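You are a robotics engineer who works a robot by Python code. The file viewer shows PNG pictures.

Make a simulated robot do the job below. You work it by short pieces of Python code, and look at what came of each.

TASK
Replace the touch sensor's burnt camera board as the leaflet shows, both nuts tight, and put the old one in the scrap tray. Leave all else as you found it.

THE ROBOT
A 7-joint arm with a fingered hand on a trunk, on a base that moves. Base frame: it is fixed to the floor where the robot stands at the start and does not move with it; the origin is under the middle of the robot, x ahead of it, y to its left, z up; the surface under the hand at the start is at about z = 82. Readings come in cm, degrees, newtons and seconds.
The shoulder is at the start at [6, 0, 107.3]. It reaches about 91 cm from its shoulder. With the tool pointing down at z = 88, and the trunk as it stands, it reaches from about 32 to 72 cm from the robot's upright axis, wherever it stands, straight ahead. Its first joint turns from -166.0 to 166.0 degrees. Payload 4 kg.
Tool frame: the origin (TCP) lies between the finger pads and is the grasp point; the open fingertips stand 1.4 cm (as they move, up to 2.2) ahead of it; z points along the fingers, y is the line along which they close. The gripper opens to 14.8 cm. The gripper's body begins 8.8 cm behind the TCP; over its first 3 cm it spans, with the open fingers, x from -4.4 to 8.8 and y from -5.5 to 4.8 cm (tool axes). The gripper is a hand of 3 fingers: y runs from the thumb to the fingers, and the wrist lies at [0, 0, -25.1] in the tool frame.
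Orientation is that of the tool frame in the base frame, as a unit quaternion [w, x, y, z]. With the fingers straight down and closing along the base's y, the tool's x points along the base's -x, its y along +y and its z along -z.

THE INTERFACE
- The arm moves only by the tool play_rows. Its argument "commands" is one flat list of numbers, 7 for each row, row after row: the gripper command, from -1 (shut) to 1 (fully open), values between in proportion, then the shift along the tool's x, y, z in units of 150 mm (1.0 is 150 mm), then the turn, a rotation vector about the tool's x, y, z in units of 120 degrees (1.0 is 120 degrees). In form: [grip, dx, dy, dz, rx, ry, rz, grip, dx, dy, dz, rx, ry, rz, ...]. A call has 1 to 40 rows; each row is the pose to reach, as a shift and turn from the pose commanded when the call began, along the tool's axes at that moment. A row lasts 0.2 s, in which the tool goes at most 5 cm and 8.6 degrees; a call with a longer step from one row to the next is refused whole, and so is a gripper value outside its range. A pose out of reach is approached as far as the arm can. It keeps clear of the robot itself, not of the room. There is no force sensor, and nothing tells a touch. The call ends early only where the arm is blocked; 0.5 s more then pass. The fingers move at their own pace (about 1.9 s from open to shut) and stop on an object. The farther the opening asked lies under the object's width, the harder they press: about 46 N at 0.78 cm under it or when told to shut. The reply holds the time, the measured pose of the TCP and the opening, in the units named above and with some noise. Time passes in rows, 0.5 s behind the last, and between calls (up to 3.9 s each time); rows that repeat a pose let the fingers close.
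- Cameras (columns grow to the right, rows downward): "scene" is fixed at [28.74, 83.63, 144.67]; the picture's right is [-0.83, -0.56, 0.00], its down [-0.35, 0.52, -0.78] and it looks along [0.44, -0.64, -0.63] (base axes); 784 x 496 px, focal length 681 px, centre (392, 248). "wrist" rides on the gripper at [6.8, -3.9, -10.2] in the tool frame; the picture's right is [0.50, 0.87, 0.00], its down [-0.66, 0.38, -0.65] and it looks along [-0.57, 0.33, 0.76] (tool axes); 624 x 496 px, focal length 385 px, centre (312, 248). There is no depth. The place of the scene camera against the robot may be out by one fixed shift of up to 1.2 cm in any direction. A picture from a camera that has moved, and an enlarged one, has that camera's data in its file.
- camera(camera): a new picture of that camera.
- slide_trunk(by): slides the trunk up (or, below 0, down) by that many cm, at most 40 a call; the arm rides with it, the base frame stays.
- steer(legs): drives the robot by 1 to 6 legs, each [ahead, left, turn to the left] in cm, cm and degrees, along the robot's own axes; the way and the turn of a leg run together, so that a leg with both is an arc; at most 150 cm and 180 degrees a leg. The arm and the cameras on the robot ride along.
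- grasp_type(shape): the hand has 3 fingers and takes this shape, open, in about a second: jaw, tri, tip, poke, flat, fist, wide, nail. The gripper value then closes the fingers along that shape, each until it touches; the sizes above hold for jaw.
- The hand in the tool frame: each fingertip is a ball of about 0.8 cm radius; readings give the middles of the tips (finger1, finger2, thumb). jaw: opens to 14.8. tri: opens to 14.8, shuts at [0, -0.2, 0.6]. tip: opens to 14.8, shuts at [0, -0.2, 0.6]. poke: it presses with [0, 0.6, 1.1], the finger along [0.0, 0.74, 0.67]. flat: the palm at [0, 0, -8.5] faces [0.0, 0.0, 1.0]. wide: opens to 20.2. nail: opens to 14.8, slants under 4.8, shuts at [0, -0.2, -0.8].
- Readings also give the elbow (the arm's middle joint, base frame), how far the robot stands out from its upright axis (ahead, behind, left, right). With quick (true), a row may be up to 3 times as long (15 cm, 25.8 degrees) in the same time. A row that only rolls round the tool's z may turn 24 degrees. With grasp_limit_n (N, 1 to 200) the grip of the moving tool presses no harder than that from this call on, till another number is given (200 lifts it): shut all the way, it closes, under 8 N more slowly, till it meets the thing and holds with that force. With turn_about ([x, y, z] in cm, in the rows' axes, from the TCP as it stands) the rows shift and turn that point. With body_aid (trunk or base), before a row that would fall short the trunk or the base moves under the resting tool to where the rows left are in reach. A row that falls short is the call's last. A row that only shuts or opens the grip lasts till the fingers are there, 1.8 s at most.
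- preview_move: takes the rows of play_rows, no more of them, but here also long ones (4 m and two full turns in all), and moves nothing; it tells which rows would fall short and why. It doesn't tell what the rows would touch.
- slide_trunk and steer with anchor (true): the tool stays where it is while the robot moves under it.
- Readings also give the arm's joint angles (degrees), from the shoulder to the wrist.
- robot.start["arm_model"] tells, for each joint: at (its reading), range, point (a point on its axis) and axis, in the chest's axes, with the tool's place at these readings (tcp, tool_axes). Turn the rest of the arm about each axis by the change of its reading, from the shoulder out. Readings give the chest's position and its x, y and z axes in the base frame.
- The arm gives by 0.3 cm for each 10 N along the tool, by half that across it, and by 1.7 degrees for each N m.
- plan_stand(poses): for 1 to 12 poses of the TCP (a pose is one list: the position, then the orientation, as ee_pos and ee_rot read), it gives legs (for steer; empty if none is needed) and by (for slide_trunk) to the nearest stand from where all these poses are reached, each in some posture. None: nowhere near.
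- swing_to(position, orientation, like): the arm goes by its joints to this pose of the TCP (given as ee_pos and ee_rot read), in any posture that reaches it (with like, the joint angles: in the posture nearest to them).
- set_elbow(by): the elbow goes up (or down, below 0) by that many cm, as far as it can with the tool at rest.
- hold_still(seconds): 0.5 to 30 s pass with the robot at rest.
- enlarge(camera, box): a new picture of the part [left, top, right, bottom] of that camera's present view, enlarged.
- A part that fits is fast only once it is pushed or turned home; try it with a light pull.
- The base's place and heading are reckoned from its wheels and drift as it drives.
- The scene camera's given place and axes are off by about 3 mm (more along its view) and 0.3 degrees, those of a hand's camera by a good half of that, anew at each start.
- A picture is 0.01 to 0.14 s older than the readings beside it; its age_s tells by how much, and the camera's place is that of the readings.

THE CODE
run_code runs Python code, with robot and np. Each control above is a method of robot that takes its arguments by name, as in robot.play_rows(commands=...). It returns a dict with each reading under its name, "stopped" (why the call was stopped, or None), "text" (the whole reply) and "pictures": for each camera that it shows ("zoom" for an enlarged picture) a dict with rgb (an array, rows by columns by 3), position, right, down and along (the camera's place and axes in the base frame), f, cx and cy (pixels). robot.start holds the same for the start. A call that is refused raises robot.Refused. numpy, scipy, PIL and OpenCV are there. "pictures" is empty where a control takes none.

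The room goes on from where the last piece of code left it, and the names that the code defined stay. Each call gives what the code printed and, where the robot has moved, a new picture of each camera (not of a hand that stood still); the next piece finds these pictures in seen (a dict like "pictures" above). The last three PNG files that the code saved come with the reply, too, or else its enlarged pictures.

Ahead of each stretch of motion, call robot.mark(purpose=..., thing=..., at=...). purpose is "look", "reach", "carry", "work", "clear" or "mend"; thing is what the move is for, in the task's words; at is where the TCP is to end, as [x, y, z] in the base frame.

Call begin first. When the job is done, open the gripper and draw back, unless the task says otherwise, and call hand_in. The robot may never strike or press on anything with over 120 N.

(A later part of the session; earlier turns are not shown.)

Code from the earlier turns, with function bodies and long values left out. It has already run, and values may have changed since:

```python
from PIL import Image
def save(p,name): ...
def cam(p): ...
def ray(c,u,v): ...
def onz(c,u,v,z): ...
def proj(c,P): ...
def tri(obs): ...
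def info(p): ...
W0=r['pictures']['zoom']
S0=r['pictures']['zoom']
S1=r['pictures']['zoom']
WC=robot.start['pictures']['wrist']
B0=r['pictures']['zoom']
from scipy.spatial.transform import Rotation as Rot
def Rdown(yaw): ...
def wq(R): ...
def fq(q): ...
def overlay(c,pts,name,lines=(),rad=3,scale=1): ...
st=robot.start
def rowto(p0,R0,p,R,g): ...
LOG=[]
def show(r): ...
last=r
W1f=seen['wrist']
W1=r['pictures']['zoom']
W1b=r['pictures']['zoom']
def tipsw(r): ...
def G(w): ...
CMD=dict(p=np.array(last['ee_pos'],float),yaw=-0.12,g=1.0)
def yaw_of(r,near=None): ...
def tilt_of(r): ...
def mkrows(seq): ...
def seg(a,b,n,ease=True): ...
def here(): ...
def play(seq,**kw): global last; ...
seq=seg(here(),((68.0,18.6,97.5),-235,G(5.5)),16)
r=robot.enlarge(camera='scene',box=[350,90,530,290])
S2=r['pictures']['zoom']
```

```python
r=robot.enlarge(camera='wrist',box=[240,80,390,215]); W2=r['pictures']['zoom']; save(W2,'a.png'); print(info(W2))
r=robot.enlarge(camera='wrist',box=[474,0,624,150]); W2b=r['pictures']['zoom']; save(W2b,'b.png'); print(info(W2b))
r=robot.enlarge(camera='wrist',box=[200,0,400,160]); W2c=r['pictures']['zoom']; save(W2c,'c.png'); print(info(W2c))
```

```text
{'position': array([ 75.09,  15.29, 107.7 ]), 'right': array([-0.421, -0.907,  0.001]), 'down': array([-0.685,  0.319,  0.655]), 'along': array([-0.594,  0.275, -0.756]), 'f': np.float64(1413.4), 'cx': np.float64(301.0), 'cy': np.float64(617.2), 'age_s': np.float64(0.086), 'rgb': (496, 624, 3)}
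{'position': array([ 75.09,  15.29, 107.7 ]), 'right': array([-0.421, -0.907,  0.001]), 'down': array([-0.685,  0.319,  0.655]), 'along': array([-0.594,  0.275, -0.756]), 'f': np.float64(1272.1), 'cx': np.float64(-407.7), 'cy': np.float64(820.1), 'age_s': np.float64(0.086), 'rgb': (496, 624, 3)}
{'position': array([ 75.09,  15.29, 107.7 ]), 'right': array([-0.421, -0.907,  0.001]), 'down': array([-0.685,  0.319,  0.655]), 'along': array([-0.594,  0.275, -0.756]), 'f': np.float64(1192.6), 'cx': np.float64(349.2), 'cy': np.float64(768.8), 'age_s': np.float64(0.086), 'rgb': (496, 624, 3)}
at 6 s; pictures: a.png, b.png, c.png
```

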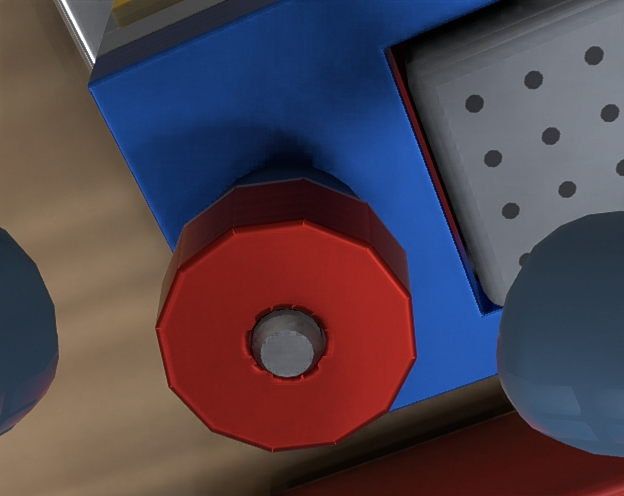

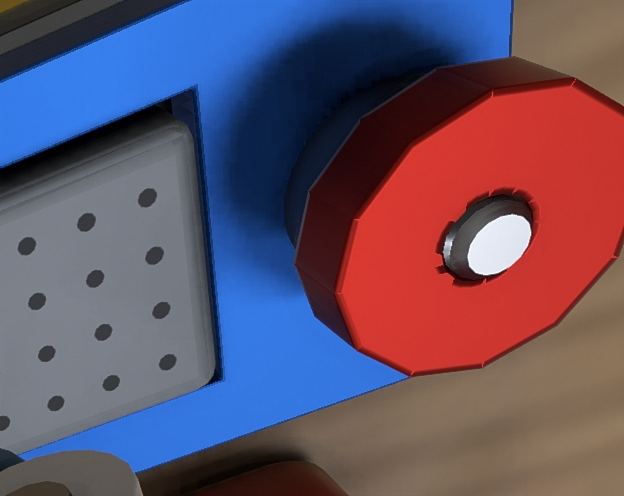

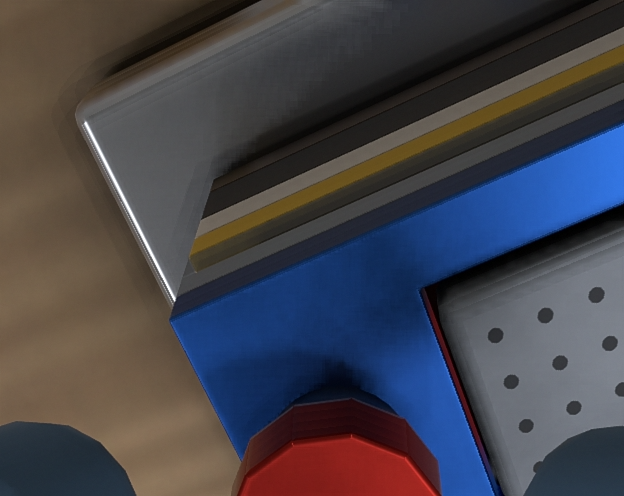

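```python
from scipy.optimize import least_squares
def axes(c): return np.stack([c['right'],c['down'],c['along']],1)
def orth(M):
    U,_,V=np.linalg.svd(M); return U@V
def corr(c,kind,th):
    c=dict(c); M=orth(axes(c)); p=np.array(c['position'],float)
    if kind in('w','w0'):
        p=p+M@th[0:3]; M=M@Rot.from_rotvec(th[3:6],degrees=True).as_matrix()
        if kind=='w0':
            Rz=Rot.from_euler('z',th[14],degrees=True).as_matrix(); p=Rz@p+np.array([th[12],th[13],0]); M=Rz@M
    else:
        p=p+th[6:9]; M=Rot.from_rotvec(th[9:12],degrees=True).as_matrix()@M
    c['position']=p;c['right'],c['down'],c['along']=M.T; return c
OBS=[]
def ob(name,c,kind,u,v,s=1.5): OBS.append((name,c,kind,u,v,s))
for n,L in {
 'B':[(S0,'s',291,255),(W0,'w0',436,465),(W1,'w',233,426),(W2,'w',287,353)],
 'A':[(S0,'s',533,56),(W0,'w0',216,405),(W2b,'w',499,244)],
 'b--':[(S0,'s',655,162),(W0,'w0',226,286)],
 'b-+':[(S0,'s',358,425),(W0,'w0',497,372),(W1,'w',356,296)],
 'b+-':[(S0,'s',460,91),(W0,'w0',127,346)],
 'b++':[(S0,'s',152,339),(W2,'w',89,86)],
 'w-+':[(W2,'w',481,315),(W1,'w',207,268)],
 'w--':[(W2b,'w',224,379),(S0,'s',549,210)],
 'd+-':[(S0,'s',430,167),(W2b,'w',147,197)],
 'd--':[(S0,'s',506,196),(W2b,'w',168,362)],
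 'd-+':[(S0,'s',393,291),(W1,'w',156,293)],
 'd++':[(W2,'w',474,103),(W1,'w',133,341)],
 'y-+':[(S1,'s',353,188),(W0,'w0',472,301),(W1,'w',374,218)],
 'o-+':[(S1,'s',346,335),(W0,'w0',439,198),(W1,'w',397,108)],
 'o--':[(S1,'s',632,68),(W0,'w0',199,104)],
 'n--':[(B0,'s',635,125),(W1b,'w',322,217)],
 'n+-':[(B0,'s',496,40),(W1b,'w',177,309)],
 'n++':[(B0,'s',138,335),(W1b,'w',494,427)],
 'nh-':[(B0,'s',530,110),(W1b,'w',283,279)],
 }.items():
    for c,k,u,v in L: ob(n,c,k,u,v,2.0)
PRI=np.array([.15]*3+[.18]*3+[1.2]*3+[.35]*3+[1,1,.5])
def bundle(verbose=True,extra=None):
    global TH,PT
    names=sorted({o[0] for o in OBS}); th0=np.zeros(15)
    P0=[tri([(o[1],o[3],o[4]) for o in OBS if o[0]==n])[0] for n in names]
    def f(x):
        th=x[:15];P=dict(zip(names,x[15:].reshape(-1,3)));res=list(th/PRI);cache={}
        for n,c,k,u,v,s in OBS:
            if id(c) not in cache: cache[id(c)]=corr(c,k,th)
            res+=list((proj(cache[id(c)],P[n])-[u,v])/s)
        for grp in (['A','B'],['b--','b-+','b+-','b++','w-+','w--'],['d+-','d--','d-+','d++'],['n--','n+-','n++','nh-'],['o-+','o--']):
            z=np.array([P[g][2] for g in grp]); res+=list((z-z.mean())/0.03)
        if extra: res+=extra(P,th)
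        return np.array(res)
    s=least_squares(f,np.r_[th0,np.ravel(P0)],loss='soft_l1')
    TH=s.x[:15];PT=dict(zip(names,s.x[15:].reshape(-1,3)))
    C=np.linalg.inv(s.jac.T@s.jac); sd=np.sqrt(np.diag(C))
    if verbose:
        print('th',TH,'\nsd',sd[:15])
        for i,n in enumerate(names): print(n,PT[n],sd[15+3*i:18+3*i],[tuple(np.round(proj(corr(o[1],o[2],TH),PT[n])-[o[3],o[4]],1).tolist()) for o in OBS if o[0]==n])
bundle()
def cw(c): return corr(c,'w',TH)
def cs(c): return corr(c,'s',TH)
```

```text
th [ 0.113 -0.017 -0.011 -0.038  0.043 -0.077  0.783  0.232  0.192 -0.016 -0.147 -0.106  0.265  0.625 -0.043] 
sd [0.064 0.142 0.141 0.122 0.158 0.163 0.522 0.581 0.539 0.22  0.29  0.228 0.175 0.439 0.314]
A [67.365  8.374 93.813] [0.081 0.125 0.2  ] [(0.8, 0.8), (-0.6, 1.1), (-0.2, -0.2)]
B [67.741 18.726 93.809] [0.067 0.046 0.2  ] [(-0.3, 1.4), (-0.5, 0.0), (0.0, 1.8), (0.6, 0.2)]
b++ [70.551 19.978 91.225] [0.085 0.048 0.214] [(-0.1, -0.6), (-0.1, 0.2)]
b+- [70.017  6.955 91.23 ] [0.109 0.147 0.213] [(-0.1, -0.4), (0.3, -0.4)]
b-+ [65.01  20.197 91.229] [0.062 0.051 0.213] [(-0.1, -0.6), (-0.3, 0.3), (0.6, -0.5)]
b-- [64.542  7.139 91.228] [0.087 0.143 0.213] [(-0.0, -0.3), (0.3, -0.0)]
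d++ [68.696 15.962 91.754] [0.076 0.066 0.211] [(-0.7, 0.3), (-1.9, -0.4)]
d+- [68.514 11.084 91.757] [0.081 0.104 0.212] [(-0.5, 0.3), (0.2, 0.1)]
d-+ [66.621 16.007 91.758] [0.079 0.072 0.211] [(-0.2, -0.1), (0.0, -0.3)]
d-- [66.411 11.155 91.755] [0.071 0.102 0.211] [(-0.2, 0.0), (0.1, 0.1)]
n++ [75.995 59.472 84.42 ] [0.201 0.324 0.273] [(-0.1, 0.0), (-0.1, -0.3)]
n+- [75.497 46.453 84.415] [0.171 0.213 0.271] [(-0.0, -0.5), (0.3, 0.0)]
n-- [69.958 46.688 84.419] [0.13  0.213 0.27 ] [(-0.0, 0.1), (-0.1, -0.0)]
nh- [72.8   47.924 84.417] [0.153 0.224 0.271] [(0.1, 0.2), (-0.1, 0.2)]
o-+ [64.999 20.167 84.273] [0.07  0.058 0.254] [(0.4, 0.5), (-0.3, -0.2), (-0.2, 0.8)]
o-- [64.474  7.218 84.271] [0.097 0.146 0.254] [(-0.2, -0.5), (0.5, -0.6)]
w-+ [65.84  16.851 91.234] [0.059 0.058 0.213] [(0.6, -0.4), (1.4, 0.3)]
w-- [65.601 10.395 91.239] [0.071 0.108 0.213] [(-0.5, -0.6), (1.3, 0.2)]
y-+ [65.028 20.198 88.587] [0.068 0.053 0.231] [(-0.7, -0.4), (0.8, 0.2), (-0.2, -1.1)]
at 6 s; pictures: none, as the robot has not moved
```

```python
def fitpoly(c,uv,xy,n=12,z0=93.4):
    uv=np.array(uv,float)
    def pts(z): return np.array([onz(c,u,v,z) for u,v in uv])[:,:2]
    def f(x):
        P=pts(x[0])-np.array(xy[:2]); return np.linalg.norm(P,axis=1)-x[1]
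    s=least_squares(f,[z0,1.5]); P=pts(s.x[0])-np.array(xy[:2]); a=np.degrees(np.arctan2(P[:,1],P[:,0]))
    ph=np.degrees(np.angle(np.exp(1j*np.radians(a*n)).mean()))/n
    return s.x,ph,np.abs(s.fun).max()
print(fitpoly(cw(W2),[(237,228),(304,222),(368,246),(409,297),(414,358),(389,412),(336,443),(273,450),(212,432),(169,387),(158,328),(180,268)],PT['B']))
print(fitpoly(cw(W2b),[(493,93),(573,83),(414,146),(359,218),(340,293),(358,349),(412,374),(483,365),(557,324),(614,258)],PT['A']))
def zat(c,u,v,xy):
    d=ray(c,u,v);p=c['position'];t=(np.array(xy[:2])-p[:2])@d[:2]/(d[:2]@d[:2]);return p[2]+t*d[2]
s0=cs(S0);s1=cs(S1)
print('layers',[round(zat(s1,u,v,PT['b-+']),2) for u,v in [(357,93),(356,123),(355,151),(353,188),(352,219),(350,253),(348,305),(346,335)]])
v=(s0['position']-PT['B'])[:2];v/=np.linalg.norm(v)
print('nut top/bottom',zat(s0,291,302,PT['B'][:2]+1.47*v),zat(s0,290,343,PT['B'][:2]+1.47*v),'spacer top/bottom',zat(s0,288,348,PT['B'][:2]+1.05*v),zat(s0,287,379,PT['B'][:2]+1.05*v))
bc=onz(s1,369,409,84.27);print('base corner',bc,'table',zat(s1,368,470,bc))
```

```text
(array([93.591,  1.476]), np.float64(-2.275132994401219), np.float64(0.02508740940983012))
(array([93.614,  1.456]), np.float64(-2.209651986171501), np.float64(0.024388706416360373))
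layers [np.float64(91.22), np.float64(90.4), np.float64(89.62), np.float64(88.58), np.float64(87.7), np.float64(86.72), np.float64(85.2), np.float64(84.3)]
nut top/bottom 93.60667164626588 92.51236942867813 spacer top/bottom 92.07830466519815 91.23313722559948
base corner [63.246 22.099 84.27 ] table 82.43680823328745
at 6 s; pictures: none, as the robot has not moved
```

```python
SB=PT['B'].copy();SA=PT['A'].copy()
robot.mark(purpose='reach',thing='nut',at=[SB[0],SB[1],93.55])
tgt=(np.array([SB[0],SB[1],93.55]),-257.2,G(4.4))
seq=seg(here(),tgt,5)+[tgt,(tgt[0],tgt[1],G(2.1)),(tgt[0],tgt[1],G(2.1))]
r=play(seq,grasp_limit_n=25)
def zooms(wbox=(212,130,412,330),sbox=(365,130,505,260)):
    a=robot.enlarge(camera='wrist',box=list(wbox))['pictures']['zoom']; save(a,'a.png')
    b=robot.enlarge(camera='scene',box=list(sbox))['pictures']['zoom']; save(b,'b.png')
    return a,b
W3,S3=zooms()
```

```text
t 9.3 cmd [67.741 18.726 93.55 ] -257.2 | meas [67.73, 18.77, 93.54] -257.09 tilt [0. 0.] w 2.79 tips [[1.58, 1.04, 0.35], [-1.72, 1.03, 0.48], [0.04, -1.89, 0.48]] q [-11.4, 50.1, -47.0, 75.3, 36.7, 70.0, 129.7] stopped None
at 9 s; pictures: scene, wrist, a.png, b.png
```

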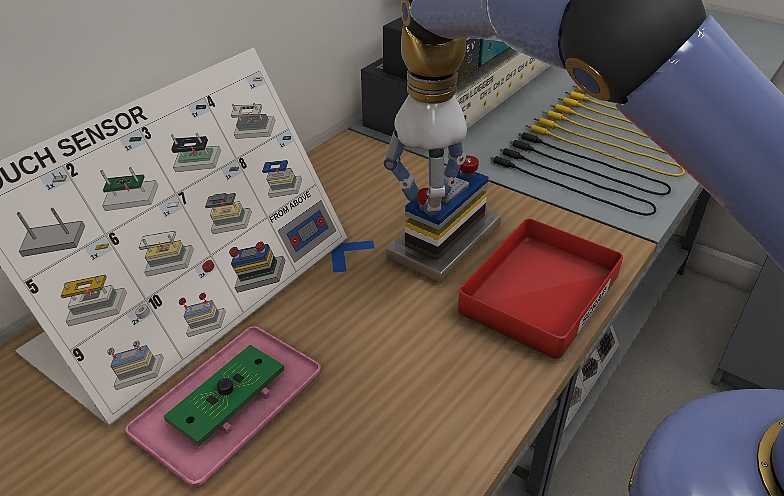

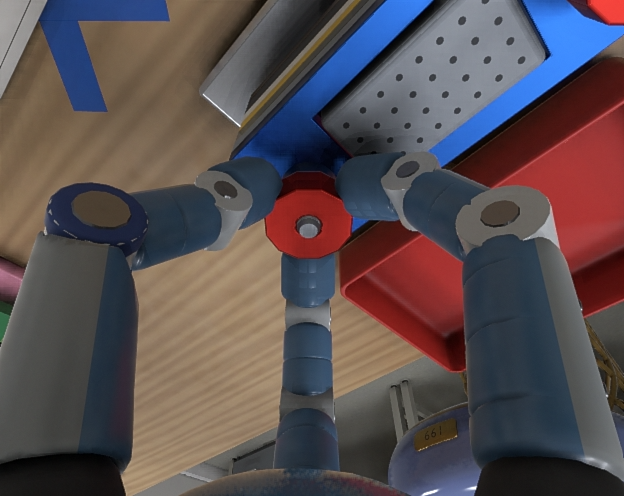

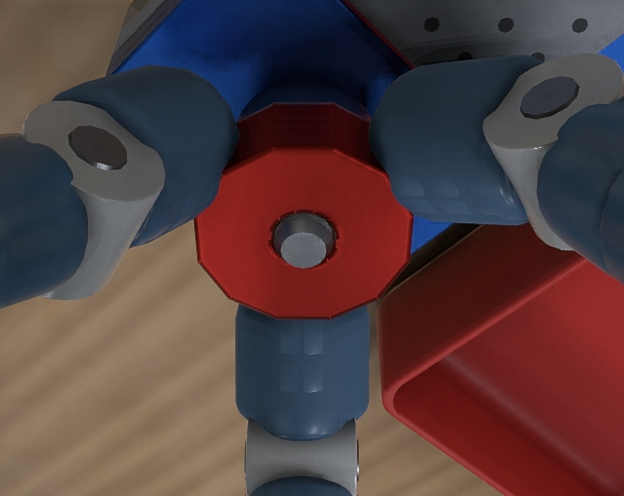

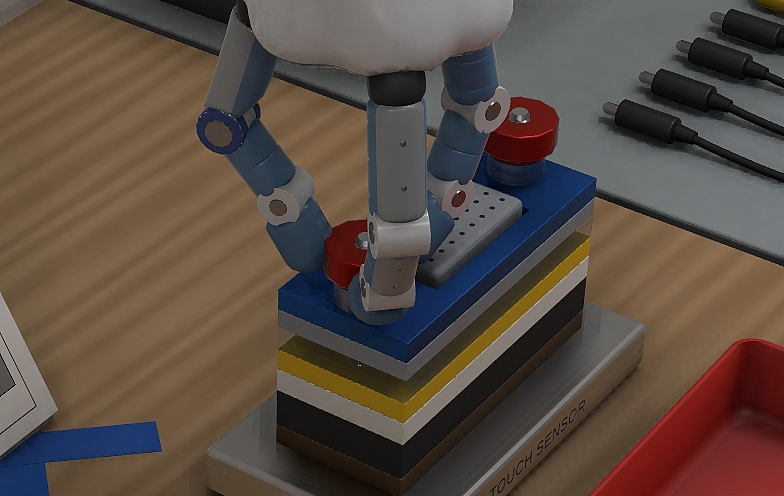

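```python
print('fingertip low',zat(cs(S3),305,271,(69.9,19.3)))
robot.mark(purpose='work',thing='nut',at=[SB[0],SB[1],93.6])
h=here()
seq=seg(h,(h[0]+[0,0,0.05],h[1]+45,h[2]),7)
r=play(seq)
W4,S4=zooms()
```

```text
fingertip low 91.90626956449466
t 11.3 cmd [67.741 18.726 93.6  ] -212.2 | meas [67.67, 18.66, 93.53] -212.05 tilt [0.06 0.22] w 2.73 tips [[1.6, 1.0, 0.51], [-1.61, 1.08, 0.54], [0.0, -1.85, 0.46]] q [-6.5, 46.8, -37.3, 75.3, 28.9, 67.3, 89.1] stopped None
at 11 s; pictures: scene, wrist, a.png, b.png
```

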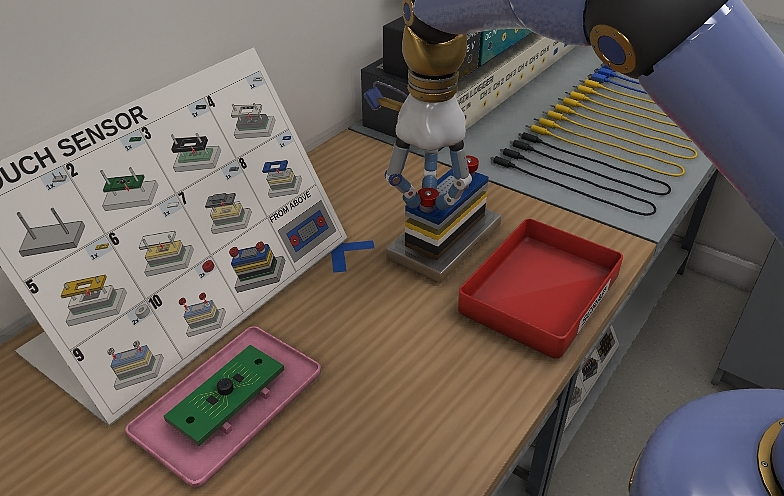

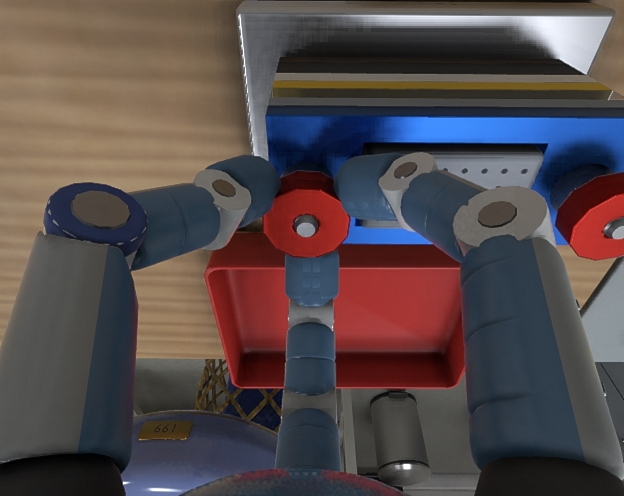

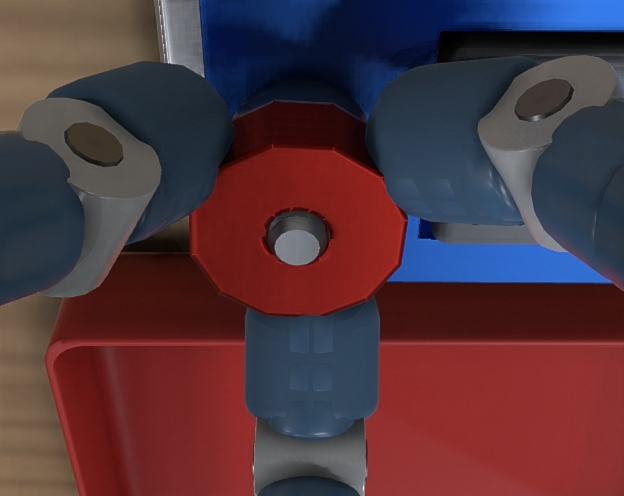

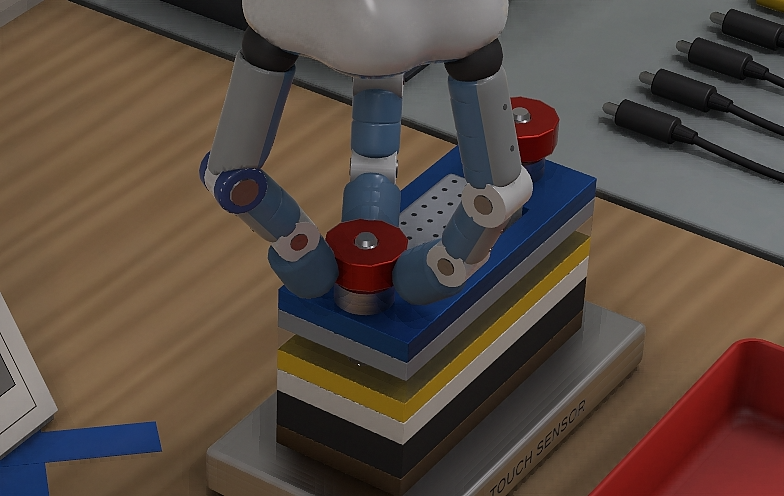

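```python
def rollseq(a,dy,mx=22,dz=0.0,g=None):
    n=3
    while True:
        w=np.minimum(1,np.minimum(np.arange(1,n+1),np.arange(n,0,-1))*0.4)
        if abs(dy)*w.max()/w.sum()<=mx: break
        n+=1
    s=np.cumsum(w)/w.sum()
    return [(np.array(a[0],float)+[0,0,dz*x],a[1]+dy*x,a[2] if g is None else g) for x in s]
h=here()
r=play(rollseq(h,26-h[1],mx=20))
W5,S5=zooms()
```

```text
t 14.5 cmd [67.741 18.726 93.6  ] 26.0 | meas [67.66, 18.86, 93.64] 26.71 tilt [0.09 0.14] w 2.74 tips [[1.59, 0.93, 0.41], [-1.58, 0.97, 0.3], [0.0, -1.85, 0.46]] q [23.1, 42.0, 13.0, 75.7, -9.6, 63.2, -125.6] stopped None
at 14 s; pictures: scene, wrist, a.png, b.png
```

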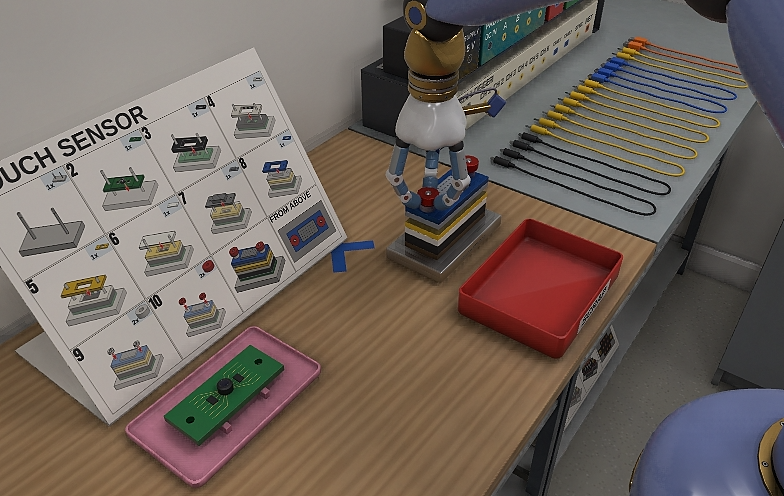

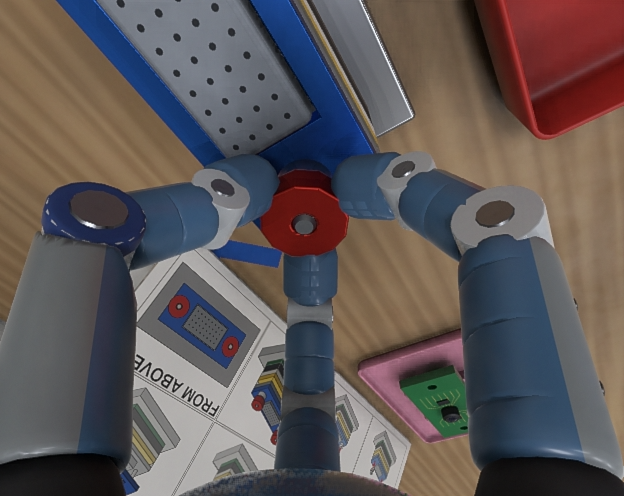

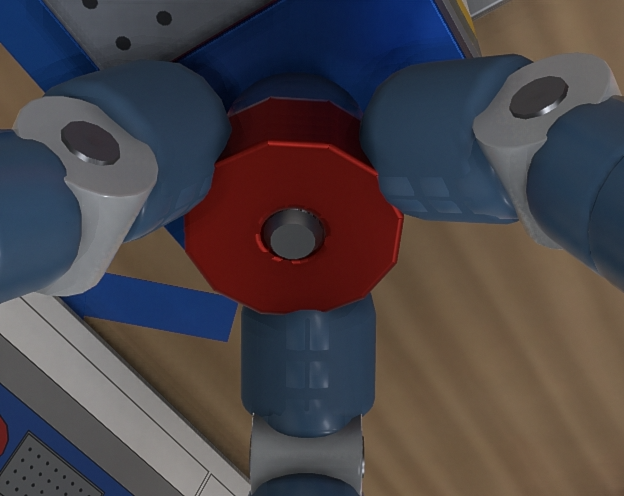

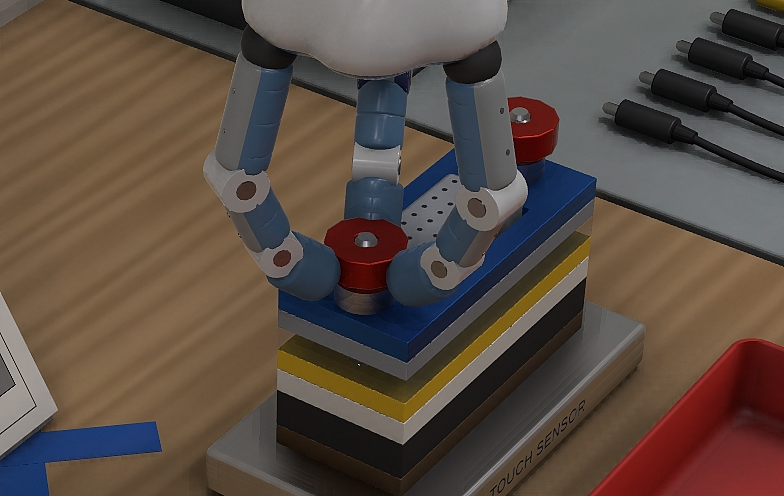

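```python
def sz():
    return robot.enlarge(camera='scene',box=[380,150,510,232])['pictures']['zoom']
def crop(p,box,k=3):
    return Image.fromarray(np.asarray(p['rgb']).astype('uint8')).crop(box).resize(((box[2]-box[0])*k,(box[3]-box[1])*k),Image.BICUBIC)
def side(ims,name):
    W=sum(i.width for i in ims);H=max(i.height for i in ims);o=Image.new('RGB',(W,H));x=0
    for i in ims:o.paste(i,(x,0));x+=i.width
    o.save(name)
Z1=sz()
side([crop(S0,(205,205,375,395)),crop(Z1,(205,205,375,395))],'a.png')
def redcent(p,box):
    a=np.asarray(p['rgb']).astype(float)[box[1]:box[3],box[0]:box[2]]
    m=(a[...,0]>1.9*a[...,1])&(a[...,0]>1.9*a[...,2])&(a[...,0]>45)
    rows=[np.where(m[:,c])[0] for c in range(m.shape[1])]
    return np.mean([r.min() for r in rows if len(r)])+box[1],np.mean([r.max() for r in rows if len(r)])+box[1]
print(redcent(S0,(270,205,312,395)),redcent(Z1,(270,205,312,395)))
PXCM=(proj(cs(S0),SB)-proj(cs(S0),SB+[0,0,1]))[1];print(PXCM)
```

```text
(np.float64(228.57142857142858), np.float64(341.04761904761904)) (np.float64(226.95238095238096), np.float64(338.5952380952381))
37.88703570585767
at 14 s; pictures: a.png
```

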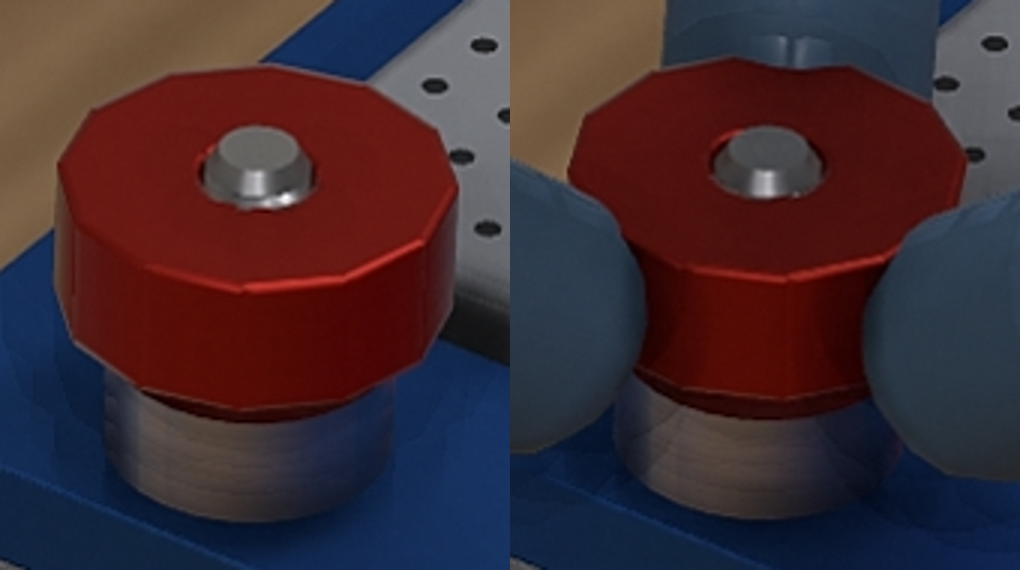

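```python
ob('B',W3,'w',305,249,3);ob('B',W4,'w',296,247,3);ob('B',W5,'w',294,240,3)
bundle(False);print(TH,PT['A'],PT['B'])
for c,u,v in [(W3,305,249),(W4,296,247),(W5,294,240)]: print(onz(cw(c),u,v,PT['B'][2]))
h=here()
print(robot.preview_move(commands=mkrows(rollseq(h,-300)+rollseq((h[0],h[1]-300,h[2]),330)))['text'])
```

```text
[ 0.138  0.035  0.027  0.098  0.009  0.008  0.896  0.326  0.11  -0.066 -0.124 -0.21   0.272  0.663  0.006] [67.296  8.353 93.776] [67.715 18.726 93.752]
[67.854 18.63  93.752]
[67.864 18.804 93.752]
[67.661 18.647 93.752]
every row is in reach
fingertips at the last pose, as now bent (base frame): [[66.1, 18.0, 93.2], [67.8, 20.7, 93.2], [69.3, 17.7, 93.1]]
at 14 s; pictures: scene, wrist
```

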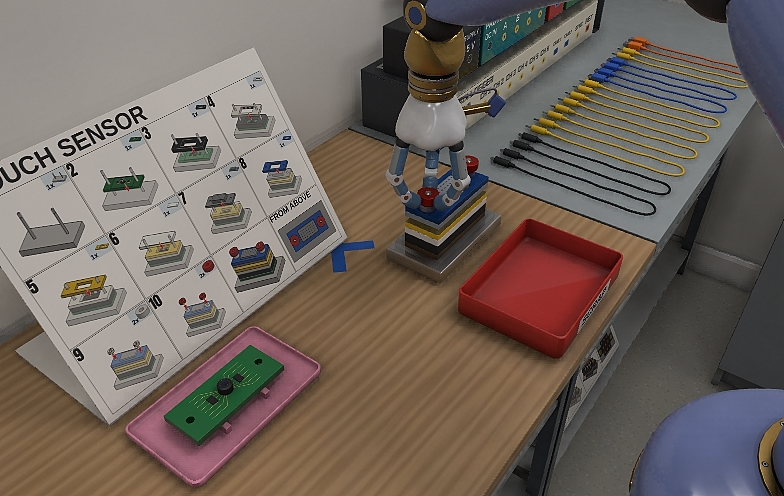

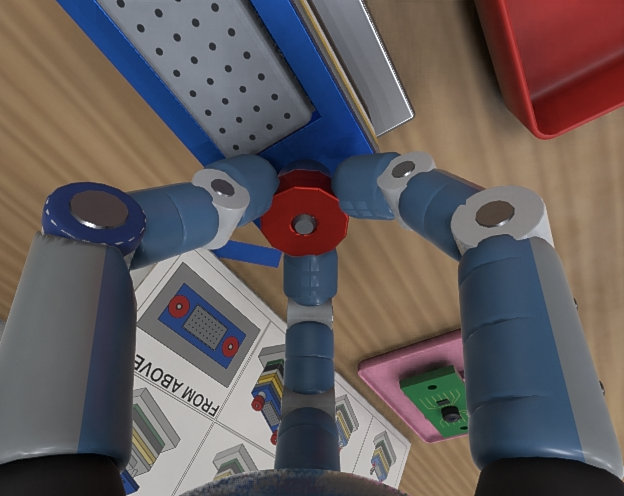

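```python
PITCH=0.125
NUT=dict(turn=283.0,top=93.70)
def stroke(xy,y0,y1,wopen=4.1,wshut=2.1,lim=12,mx=23.0,zoff=0.0):
    h=here(); sgn=np.sign(y1-y0)
    p=np.array([xy[0],xy[1],NUT['top']+zoff+sgn*0.05])
    seq=[(h[0],h[1],G(wopen))]
    back=rollseq((h[0],h[1],G(wopen)),y0-h[1],mx=mx)
    back[-1]=(p,y0,G(wopen))
    if abs(back[-2][1]-y0)>8.5: back.insert(-1,(h[0],y0+np.sign(h[1]-y0)*4,G(wopen)))
    seq+=back+[(p,y0,G(wshut))]
    seq+=rollseq((p,y0,G(wshut)),y1-y0,mx=mx)
    r=play(seq,grasp_limit_n=lim)
    NUT['turn']+=y1-y0; NUT['top']+=PITCH*(y1-y0)/360
    return r
ims=[]
for i in range(2):
    r=stroke(SB,-274,56)
    Z=sz(); ims.append(crop(Z,(205,165,375,395),2)); print(NUT,(341.05-redcent(Z,(280,165,302,395))[1])/PXCM)
    if r['stopped']: break
side(ims,'a.png')
```

```text
t 23.5 cmd [67.741 18.726 93.75 ] 56.0 | meas [67.58, 18.66, 93.87] 56.36 tilt [-0.1  -0.05] w 2.67 tips [[1.69, 0.94, 0.59], [-1.67, 0.85, 0.51], [0.0, -2.04, 0.5]] q [27.5, 43.1, 20.6, 74.9, -15.4, 64.9, -151.8] stopped None
{'turn': 613.0, 'top': 93.81458333333333} 0.18248026626605354
t 33.0 cmd [67.741 18.726 93.865] 56.0 | meas [67.59, 18.73, 94.11] 56.1 tilt [-0.3  -0.16] w 2.84 tips [[1.7, 1.01, 0.53], [-1.73, 1.0, 0.49], [0.0, -2.04, 0.5]] q [26.8, 42.9, 19.4, 74.8, -14.5, 65.0, -152.0] stopped None
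{'turn': 943.0, 'top': 93.92916666666666} 0.15368653588876627
at 33 s; pictures: scene, wrist, a.png
```

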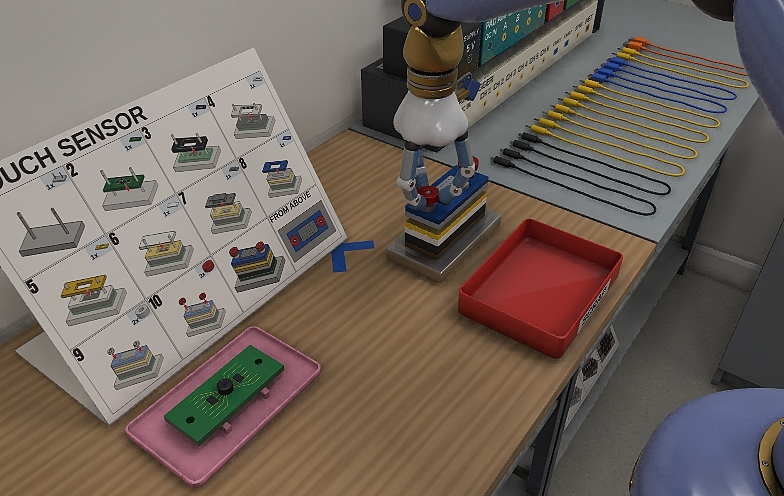

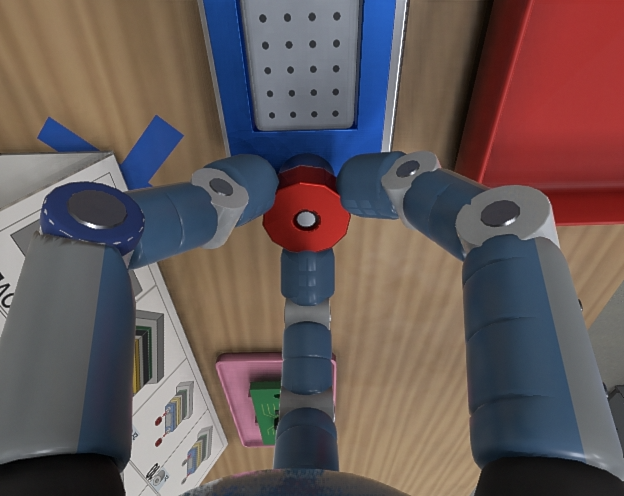

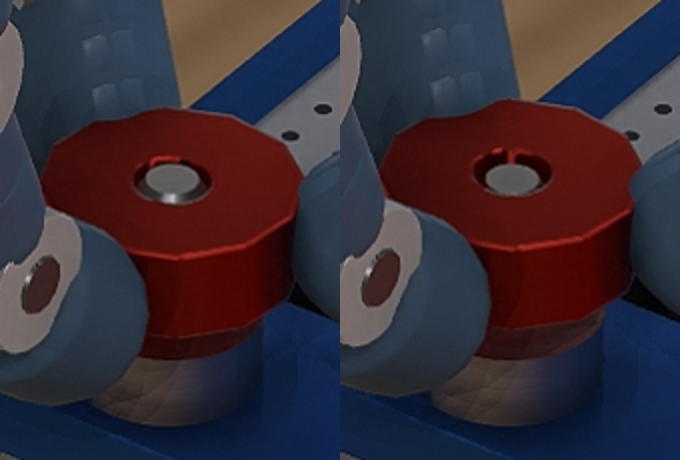

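```python
import cv2
def shift_of(Za,Zb,box,rng=14):
    a=np.asarray(Za['rgb']).astype(np.float32);b=np.asarray(Zb['rgb']).astype(np.float32)
    t=a[box[1]:box[3],box[0]:box[2]]; s=b[box[1]-rng:box[3]+rng,box[0]-rng:box[2]+rng]
    m=cv2.matchTemplate(s,t,cv2.TM_CCOEFF_NORMED); _,mxv,_,(x,y)=cv2.minMaxLoc(m)
    def sub(v,i):
        if 0<i<len(v)-1: return i+0.5*(v[i-1]-v[i+1])/(v[i-1]-2*v[i]+v[i+1])
        return i
    return round(float(sub(m[y],x)-rng),2),round(float(sub(m[:,x],y)-rng),2),round(mxv,2)
print(onz(cw(seen['wrist']),306,219,93.78))
ims=[crop(Z,(205,165,375,395),2)];Zp=Z;edge=288
for i in range(3):
    r=stroke(SB,-274,56)
    Z=sz(); ims.append(crop(Z,(205,165,375,395),2))
    d=shift_of(Zp,Z,(285,int(edge)-16,345,int(edge)+10)); edge+=d[1]
    print(NUT,'rise',-d[1]/PXCM,d,'stack',shift_of(S0,Z,(330,405,400,470)));Zp=Z
    if r['stopped'] or -d[1]/PXCM<0.06: break
side(ims,'a.png')
```

```text
[67.847 18.693 93.78 ]
t 42.8 cmd [67.741 18.726 93.979] 56.0 | meas [67.7, 18.67, 93.96] 56.05 tilt [-0.09 -0.31] w 2.8 tips [[1.69, 0.9, 0.54], [-1.7, 0.86, 0.54], [0.01, -1.98, 0.38]] q [26.1, 42.5, 18.5, 74.9, -14.0, 64.8, -152.2] stopped None
{'turn': 1273.0, 'top': 94.04374999999999} rise 0.10980009183871905 (-0.29, -4.16, 0.98) stack (0.41, -0.7, 0.97)
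t 52.3 cmd [67.741 18.726 94.094] 56.0 | meas [67.86, 18.75, 94.19] 56.21 tilt [ 0.16 -0.05] w 2.85 tips [[1.76, 0.88, 0.52], [-1.7, 0.86, 0.54], [0.0, -1.95, 0.53]] q [26.2, 42.4, 18.4, 75.0, -13.7, 64.7, -152.6] stopped None
{'turn': 1603.0, 'top': 94.15833333333332} rise 0.07548756313911935 (0.56, -2.86, 0.96) stack (0.34, -0.75, 0.97)
t 61.8 cmd [67.741 18.726 94.208] 56.0 | meas [67.7, 18.88, 94.18] 56.31 tilt [0.2  0.11] w 2.66 tips [[1.76, 0.88, 0.52], [-1.7, 0.86, 0.54], [0.0, -1.95, 0.53]] q [26.7, 42.4, 19.1, 75.2, -14.0, 64.6, -152.4] stopped None
{'turn': 1933.0, 'top': 94.27291666666665} rise 0.0783909309521624 (-0.4, -2.97, 0.98) stack (0.33, -0.76, 0.97)
at 62 s; pictures: scene, wrist, a.png
```

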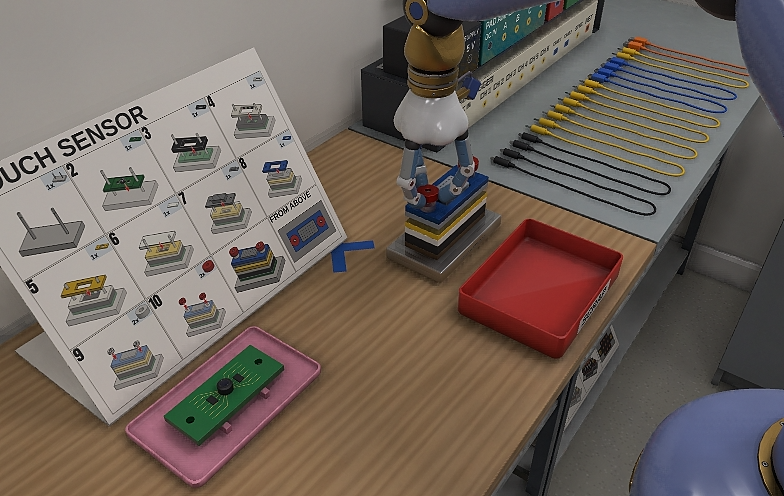

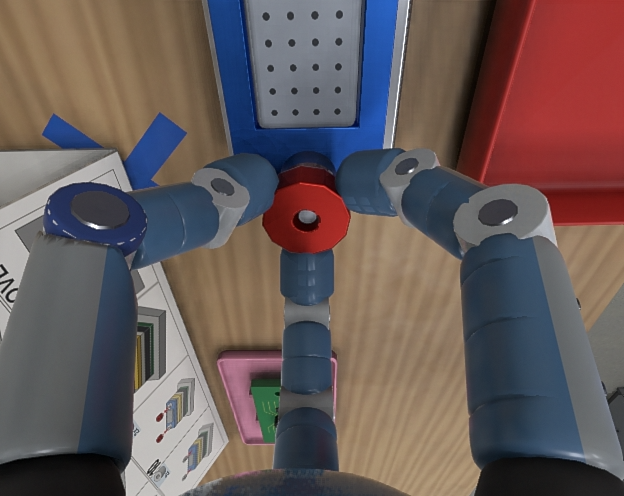

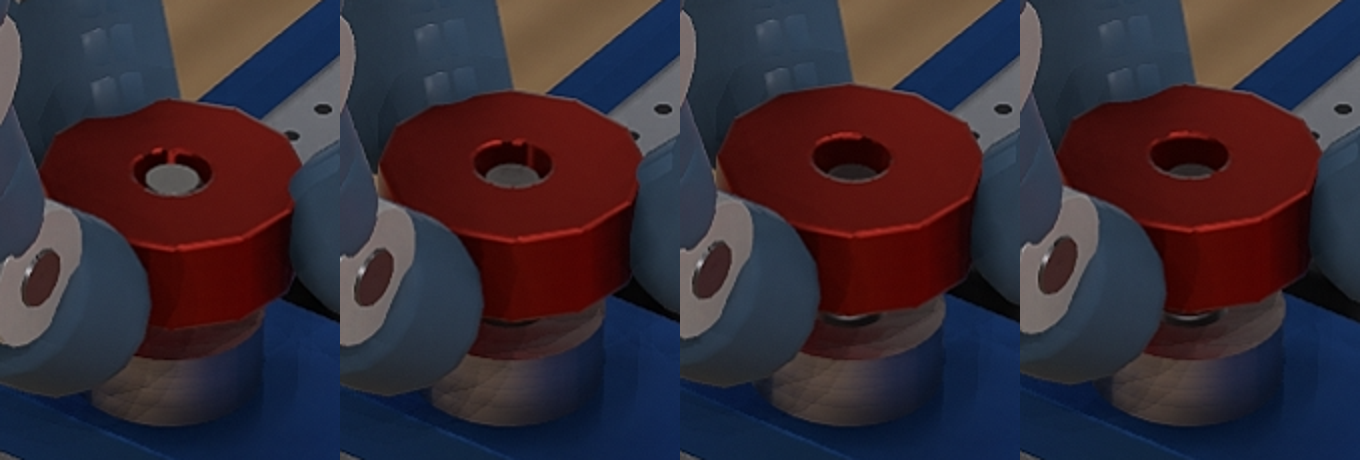

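```python
h=here()
r=play(seg(h,(h[0]+[0,0,0.3],h[1],h[2]),2))
Z=sz(); d=shift_of(Zp,Z,(285,int(edge)-16,345,int(edge)+10),rng=18); print('rise',-d[1]/PXCM,d,'stack',shift_of(S0,Z,(330,405,400,470)))
side([crop(Zp,(205,165,375,395),3),crop(Z,(205,165,375,395),3)],'a.png')
```

```text
t 62.5 cmd [67.741 18.726 94.508] 56.0 | meas [67.82, 18.83, 94.37] 56.21 tilt [ 0.05 -0.1 ] w 2.66 tips [[1.76, 0.88, 0.52], [-1.7, 0.86, 0.54], [0.0, -1.95, 0.53]] q [26.6, 42.3, 19.0, 74.8, -14.0, 65.1, -152.3] stopped None
rise 0.21352950552289354 (-0.97, -8.09, 0.99) stack (0.3, -0.78, 0.98)
at 63 s; pictures: scene, wrist, a.png
```

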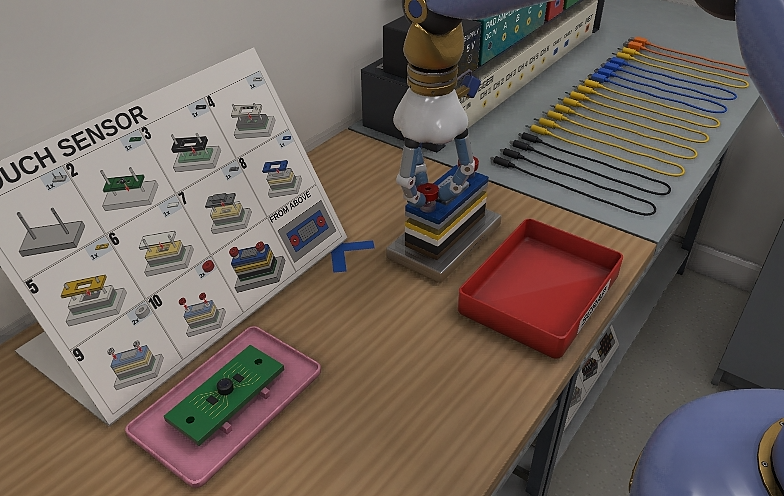

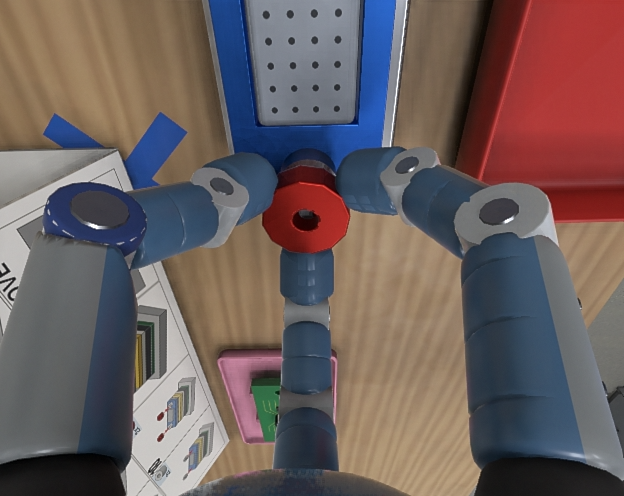

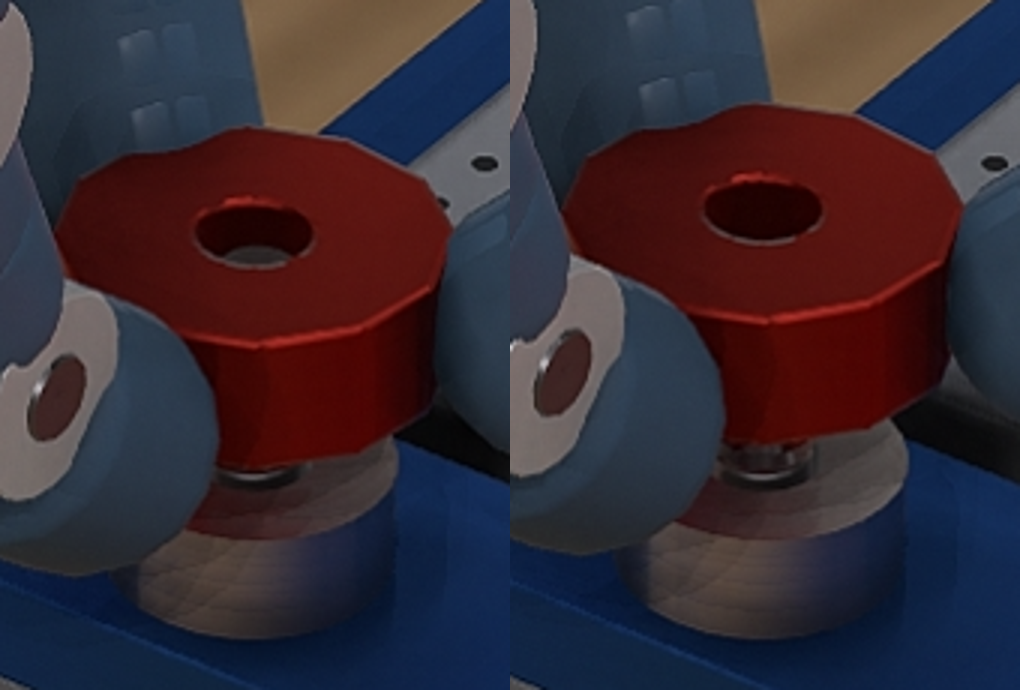

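```python
T1=robot.enlarge(camera='wrist',box=[30,100,200,200])['pictures']['zoom']; save(T1,'a.png')
T2=robot.enlarge(camera='scene',box=[290,215,420,297])['pictures']['zoom']; save(T2,'b.png')
T3=robot.enlarge(camera='wrist',box=[200,0,420,175])['pictures']['zoom']; save(T3,'c.png')
```

```text
at 63 s; pictures: a.png, b.png, c.png
```

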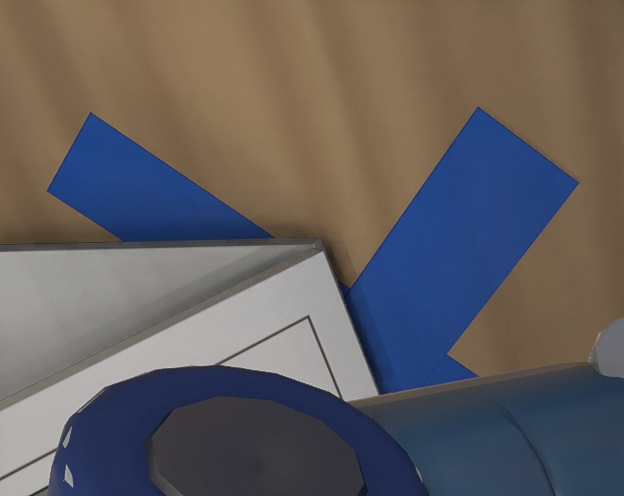

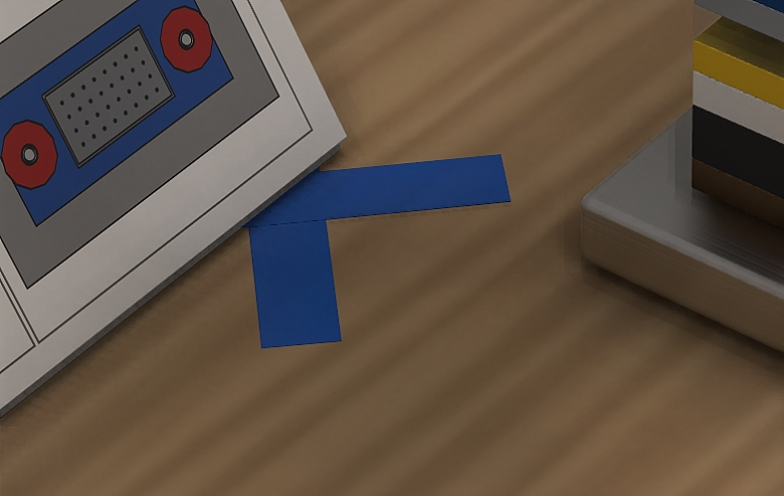

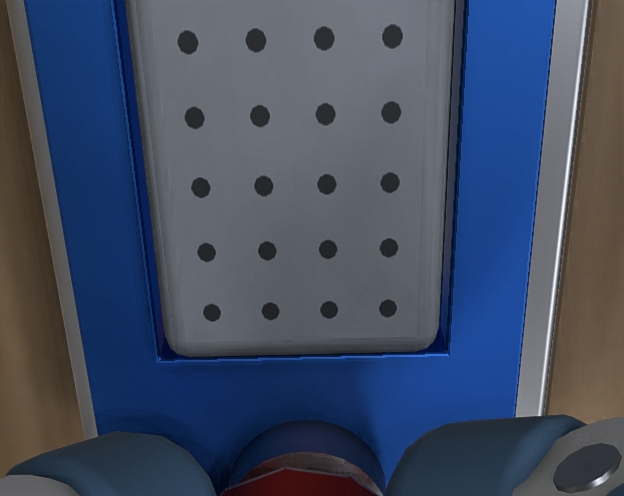

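```python
ob('t1',T1,'w',478,107,4);ob('t1',T2,'s',501,155,2);ob('t1',W1,'w',473,358,3)
ob('t2',T1,'w',579,183,4);ob('t2',T2,'s',510,201,2);ob('t2',W1,'w',462,330,3)
ob('d++',T3,'w',212,313,5);ob('d-+',T3,'w',388,308,5);ob('w-+',T3,'w',450,354,5)
bundle()
```

```text
th [ 0.21   0.057  0.045  0.118 -0.169  0.143  0.697  0.289  0.127  0.031 -0.349 -0.259  0.214  0.71   0.066] 
sd [0.064 0.117 0.127 0.132 0.176 0.147 0.423 0.496 0.533 0.226 0.27  0.237 0.171 0.409 0.319]
A [67.239  8.352 93.796] [0.057 0.085 0.195] [(1.9, 1.5), (-1.0, 0.7), (-0.4, -0.5)]
B [67.684 18.707 93.769] [0.039 0.026 0.195] [(-0.8, 2.8), (-0.1, 0.2), (0.6, 0.4), (-0.2, -1.8), (3.0, 9.7), (5.4, 9.9), (-1.5, 3.3)]
b++ [70.499 19.937 91.226] [0.048 0.038 0.203] [(0.2, -0.5), (-0.2, 0.1)]
b+- [69.908  6.954 91.233] [0.081 0.108 0.203] [(0.0, 0.2), (-0.2, 0.0)]
b-+ [64.966 20.175 91.225] [0.051 0.046 0.201] [(-0.3, -1.2), (0.2, 0.9), (0.5, -1.0)]
b-- [64.438  7.158 91.23 ] [0.076 0.108 0.201] [(-0.1, -0.4), (0.3, -0.2)]
d++ [68.628 15.929 91.757] [0.045 0.04  0.202] [(-0.5, -0.3), (-2.4, -0.5), (4.5, 3.2)]
d+- [68.417 11.061 91.761] [0.053 0.068 0.202] [(0.1, 0.3), (-0.0, -0.1)]
d-+ [66.566 15.987 91.756] [0.051 0.046 0.2  ] [(-0.7, -0.4), (-0.3, -0.5), (1.6, 1.2)]
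d-- [66.317 11.144 91.757] [0.05  0.067 0.201] [(0.2, -0.2), (-0.1, -0.0)]
n++ [76.192 59.376 84.326] [0.158 0.257 0.247] [(0.1, -0.2), (0.2, 0.4)]
n+- [75.625 46.354 84.328] [0.127 0.175 0.246] [(0.1, -0.0), (0.0, 0.2)]
n-- [70.076 46.614 84.335] [0.107 0.174 0.244] [(-0.2, 0.2), (-0.2, -0.5)]
nh- [72.93  47.836 84.331] [0.119 0.183 0.245] [(0.1, 0.4), (-0.2, 0.2)]
o-+ [64.969 20.154 84.269] [0.058 0.051 0.222] [(0.6, 0.1), (-0.3, -0.1), (0.1, 0.9)]
o-- [64.392  7.252 84.274] [0.087 0.108 0.222] [(-0.4, -0.3), (0.3, -1.1)]
t1 [76.656 19.175 82.096] [0.091 0.075 0.266] [(1.1, 2.8), (-0.6, -0.3), (-219.3, -82.2)]
t2 [75.399 20.568 82.117] [0.083 0.085 0.265] [(0.4, 4.2), (-0.3, -0.1), (-159.8, -61.0)]
w-+ [65.783 16.833 91.236] [0.038 0.036 0.201] [(0.6, -0.6), (1.1, 0.0), (1.0, 1.4)]
w-- [65.504 10.388 91.239] [0.054 0.074 0.202] [(-0.6, -0.7), (1.8, 0.0)]
y-+ [64.993 20.178 88.571] [0.059 0.048 0.212] [(-0.9, -0.6), (0.9, 0.3), (-0.1, -1.7)]
at 63 s; pictures: none, as the robot has not moved
```

```python
OBS=[o for o in OBS if not(o[0] in('t1','t2') and o[1] is W1)]
ob('t3',T2,'s',341,340,2);ob('t3',W1,'w',462,330,2)
ob('t4',T2,'s',261,348,2);ob('t4',W1,'w',473,358,2)
def ex(P,th):
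    z=np.array([P[g][2] for g in('t1','t2','t3','t4')]); return list((z-z.mean())/0.03)
bundle(extra=ex)
```

```text
th [ 0.175  0.033  0.027  0.126 -0.061  0.117  0.821  0.477  0.196 -0.031 -0.202 -0.291  0.204  0.622  0.041] 
sd [0.053 0.111 0.122 0.127 0.141 0.145 0.398 0.473 0.496 0.22  0.222 0.237 0.168 0.396 0.315]
A [67.26   8.32  93.757] [0.056 0.08  0.184] [(1.8, 1.3), (-1.0, 0.7), (-0.4, -0.4)]
B [67.698 18.71  93.731] [0.038 0.026 0.184] [(-0.6, 2.7), (-0.2, -0.0), (0.4, 0.3), (-0.3, -1.8), (2.9, 9.5), (6.0, 9.3), (-1.3, 4.1)]
b++ [70.515 19.943 91.18 ] [0.047 0.037 0.191] [(0.1, -0.8), (-0.1, 0.2)]
b+- [69.924  6.921 91.188] [0.08  0.105 0.19 ] [(0.0, 0.1), (-0.1, 0.0)]
b-+ [64.972 20.184 91.182] [0.051 0.045 0.189] [(-0.3, -1.1), (0.1, 0.8), (0.5, -1.1)]
b-- [64.448  7.119 91.186] [0.076 0.103 0.189] [(-0.1, -0.3), (0.2, -0.2)]
d++ [68.646 15.923 91.712] [0.044 0.04  0.19 ] [(-0.5, -0.3), (-2.9, -0.7), (4.4, 4.0)]
d+- [68.437 11.039 91.714] [0.052 0.064 0.19 ] [(-0.1, 0.2), (0.1, -0.0)]
d-+ [66.577 15.983 91.711] [0.051 0.047 0.188] [(-0.7, -0.3), (-0.6, -0.8), (1.5, 2.3)]
d-- [66.331 11.119 91.712] [0.05  0.064 0.189] [(0.1, -0.1), (-0.1, -0.0)]
n++ [76.15  59.473 84.296] [0.152 0.237 0.236] [(0.0, -0.1), (0.1, 0.2)]
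n+- [75.597 46.429 84.295] [0.123 0.16  0.235] [(0.1, -0.2), (0.2, 0.2)]
n-- [70.049 46.688 84.302] [0.103 0.159 0.233] [(-0.2, 0.2), (-0.2, -0.4)]
nh- [72.901 47.914 84.299] [0.115 0.167 0.234] [(0.1, 0.3), (-0.2, 0.2)]
o-+ [64.957 20.161 84.222] [0.057 0.05  0.209] [(0.4, 0.2), (-0.2, 0.0), (0.0, 0.6)]
o-- [64.381  7.211 84.225] [0.086 0.105 0.209] [(-0.4, -0.4), (0.4, -1.0)]
t1 [76.665 19.14  82.005] [0.087 0.064 0.238] [(1.3, -0.0), (-0.3, -0.7)]
t2 [75.415 20.523 82.007] [0.079 0.062 0.238] [(0.0, 0.3), (0.1, -0.2)]
t3 [75.704 27.041 82.018] [0.098 0.083 0.238] [(-0.3, 1.1), (-1.3, -0.6)]
t4 [77.117 28.253 82.004] [0.102 0.082 0.238] [(0.3, -0.2), (0.2, 0.7)]
w-+ [65.792 16.826 91.192] [0.038 0.035 0.189] [(0.5, -0.5), (0.7, -0.3), (0.6, 2.1)]
w-- [65.517 10.359 91.195] [0.054 0.07  0.19 ] [(-0.6, -0.7), (1.7, 0.0)]
y-+ [64.991 20.186 88.531] [0.059 0.048 0.201] [(-0.9, -0.6), (0.9, 0.4), (-0.2, -1.8)]
at 63 s; pictures: none, as the robot has not moved
```

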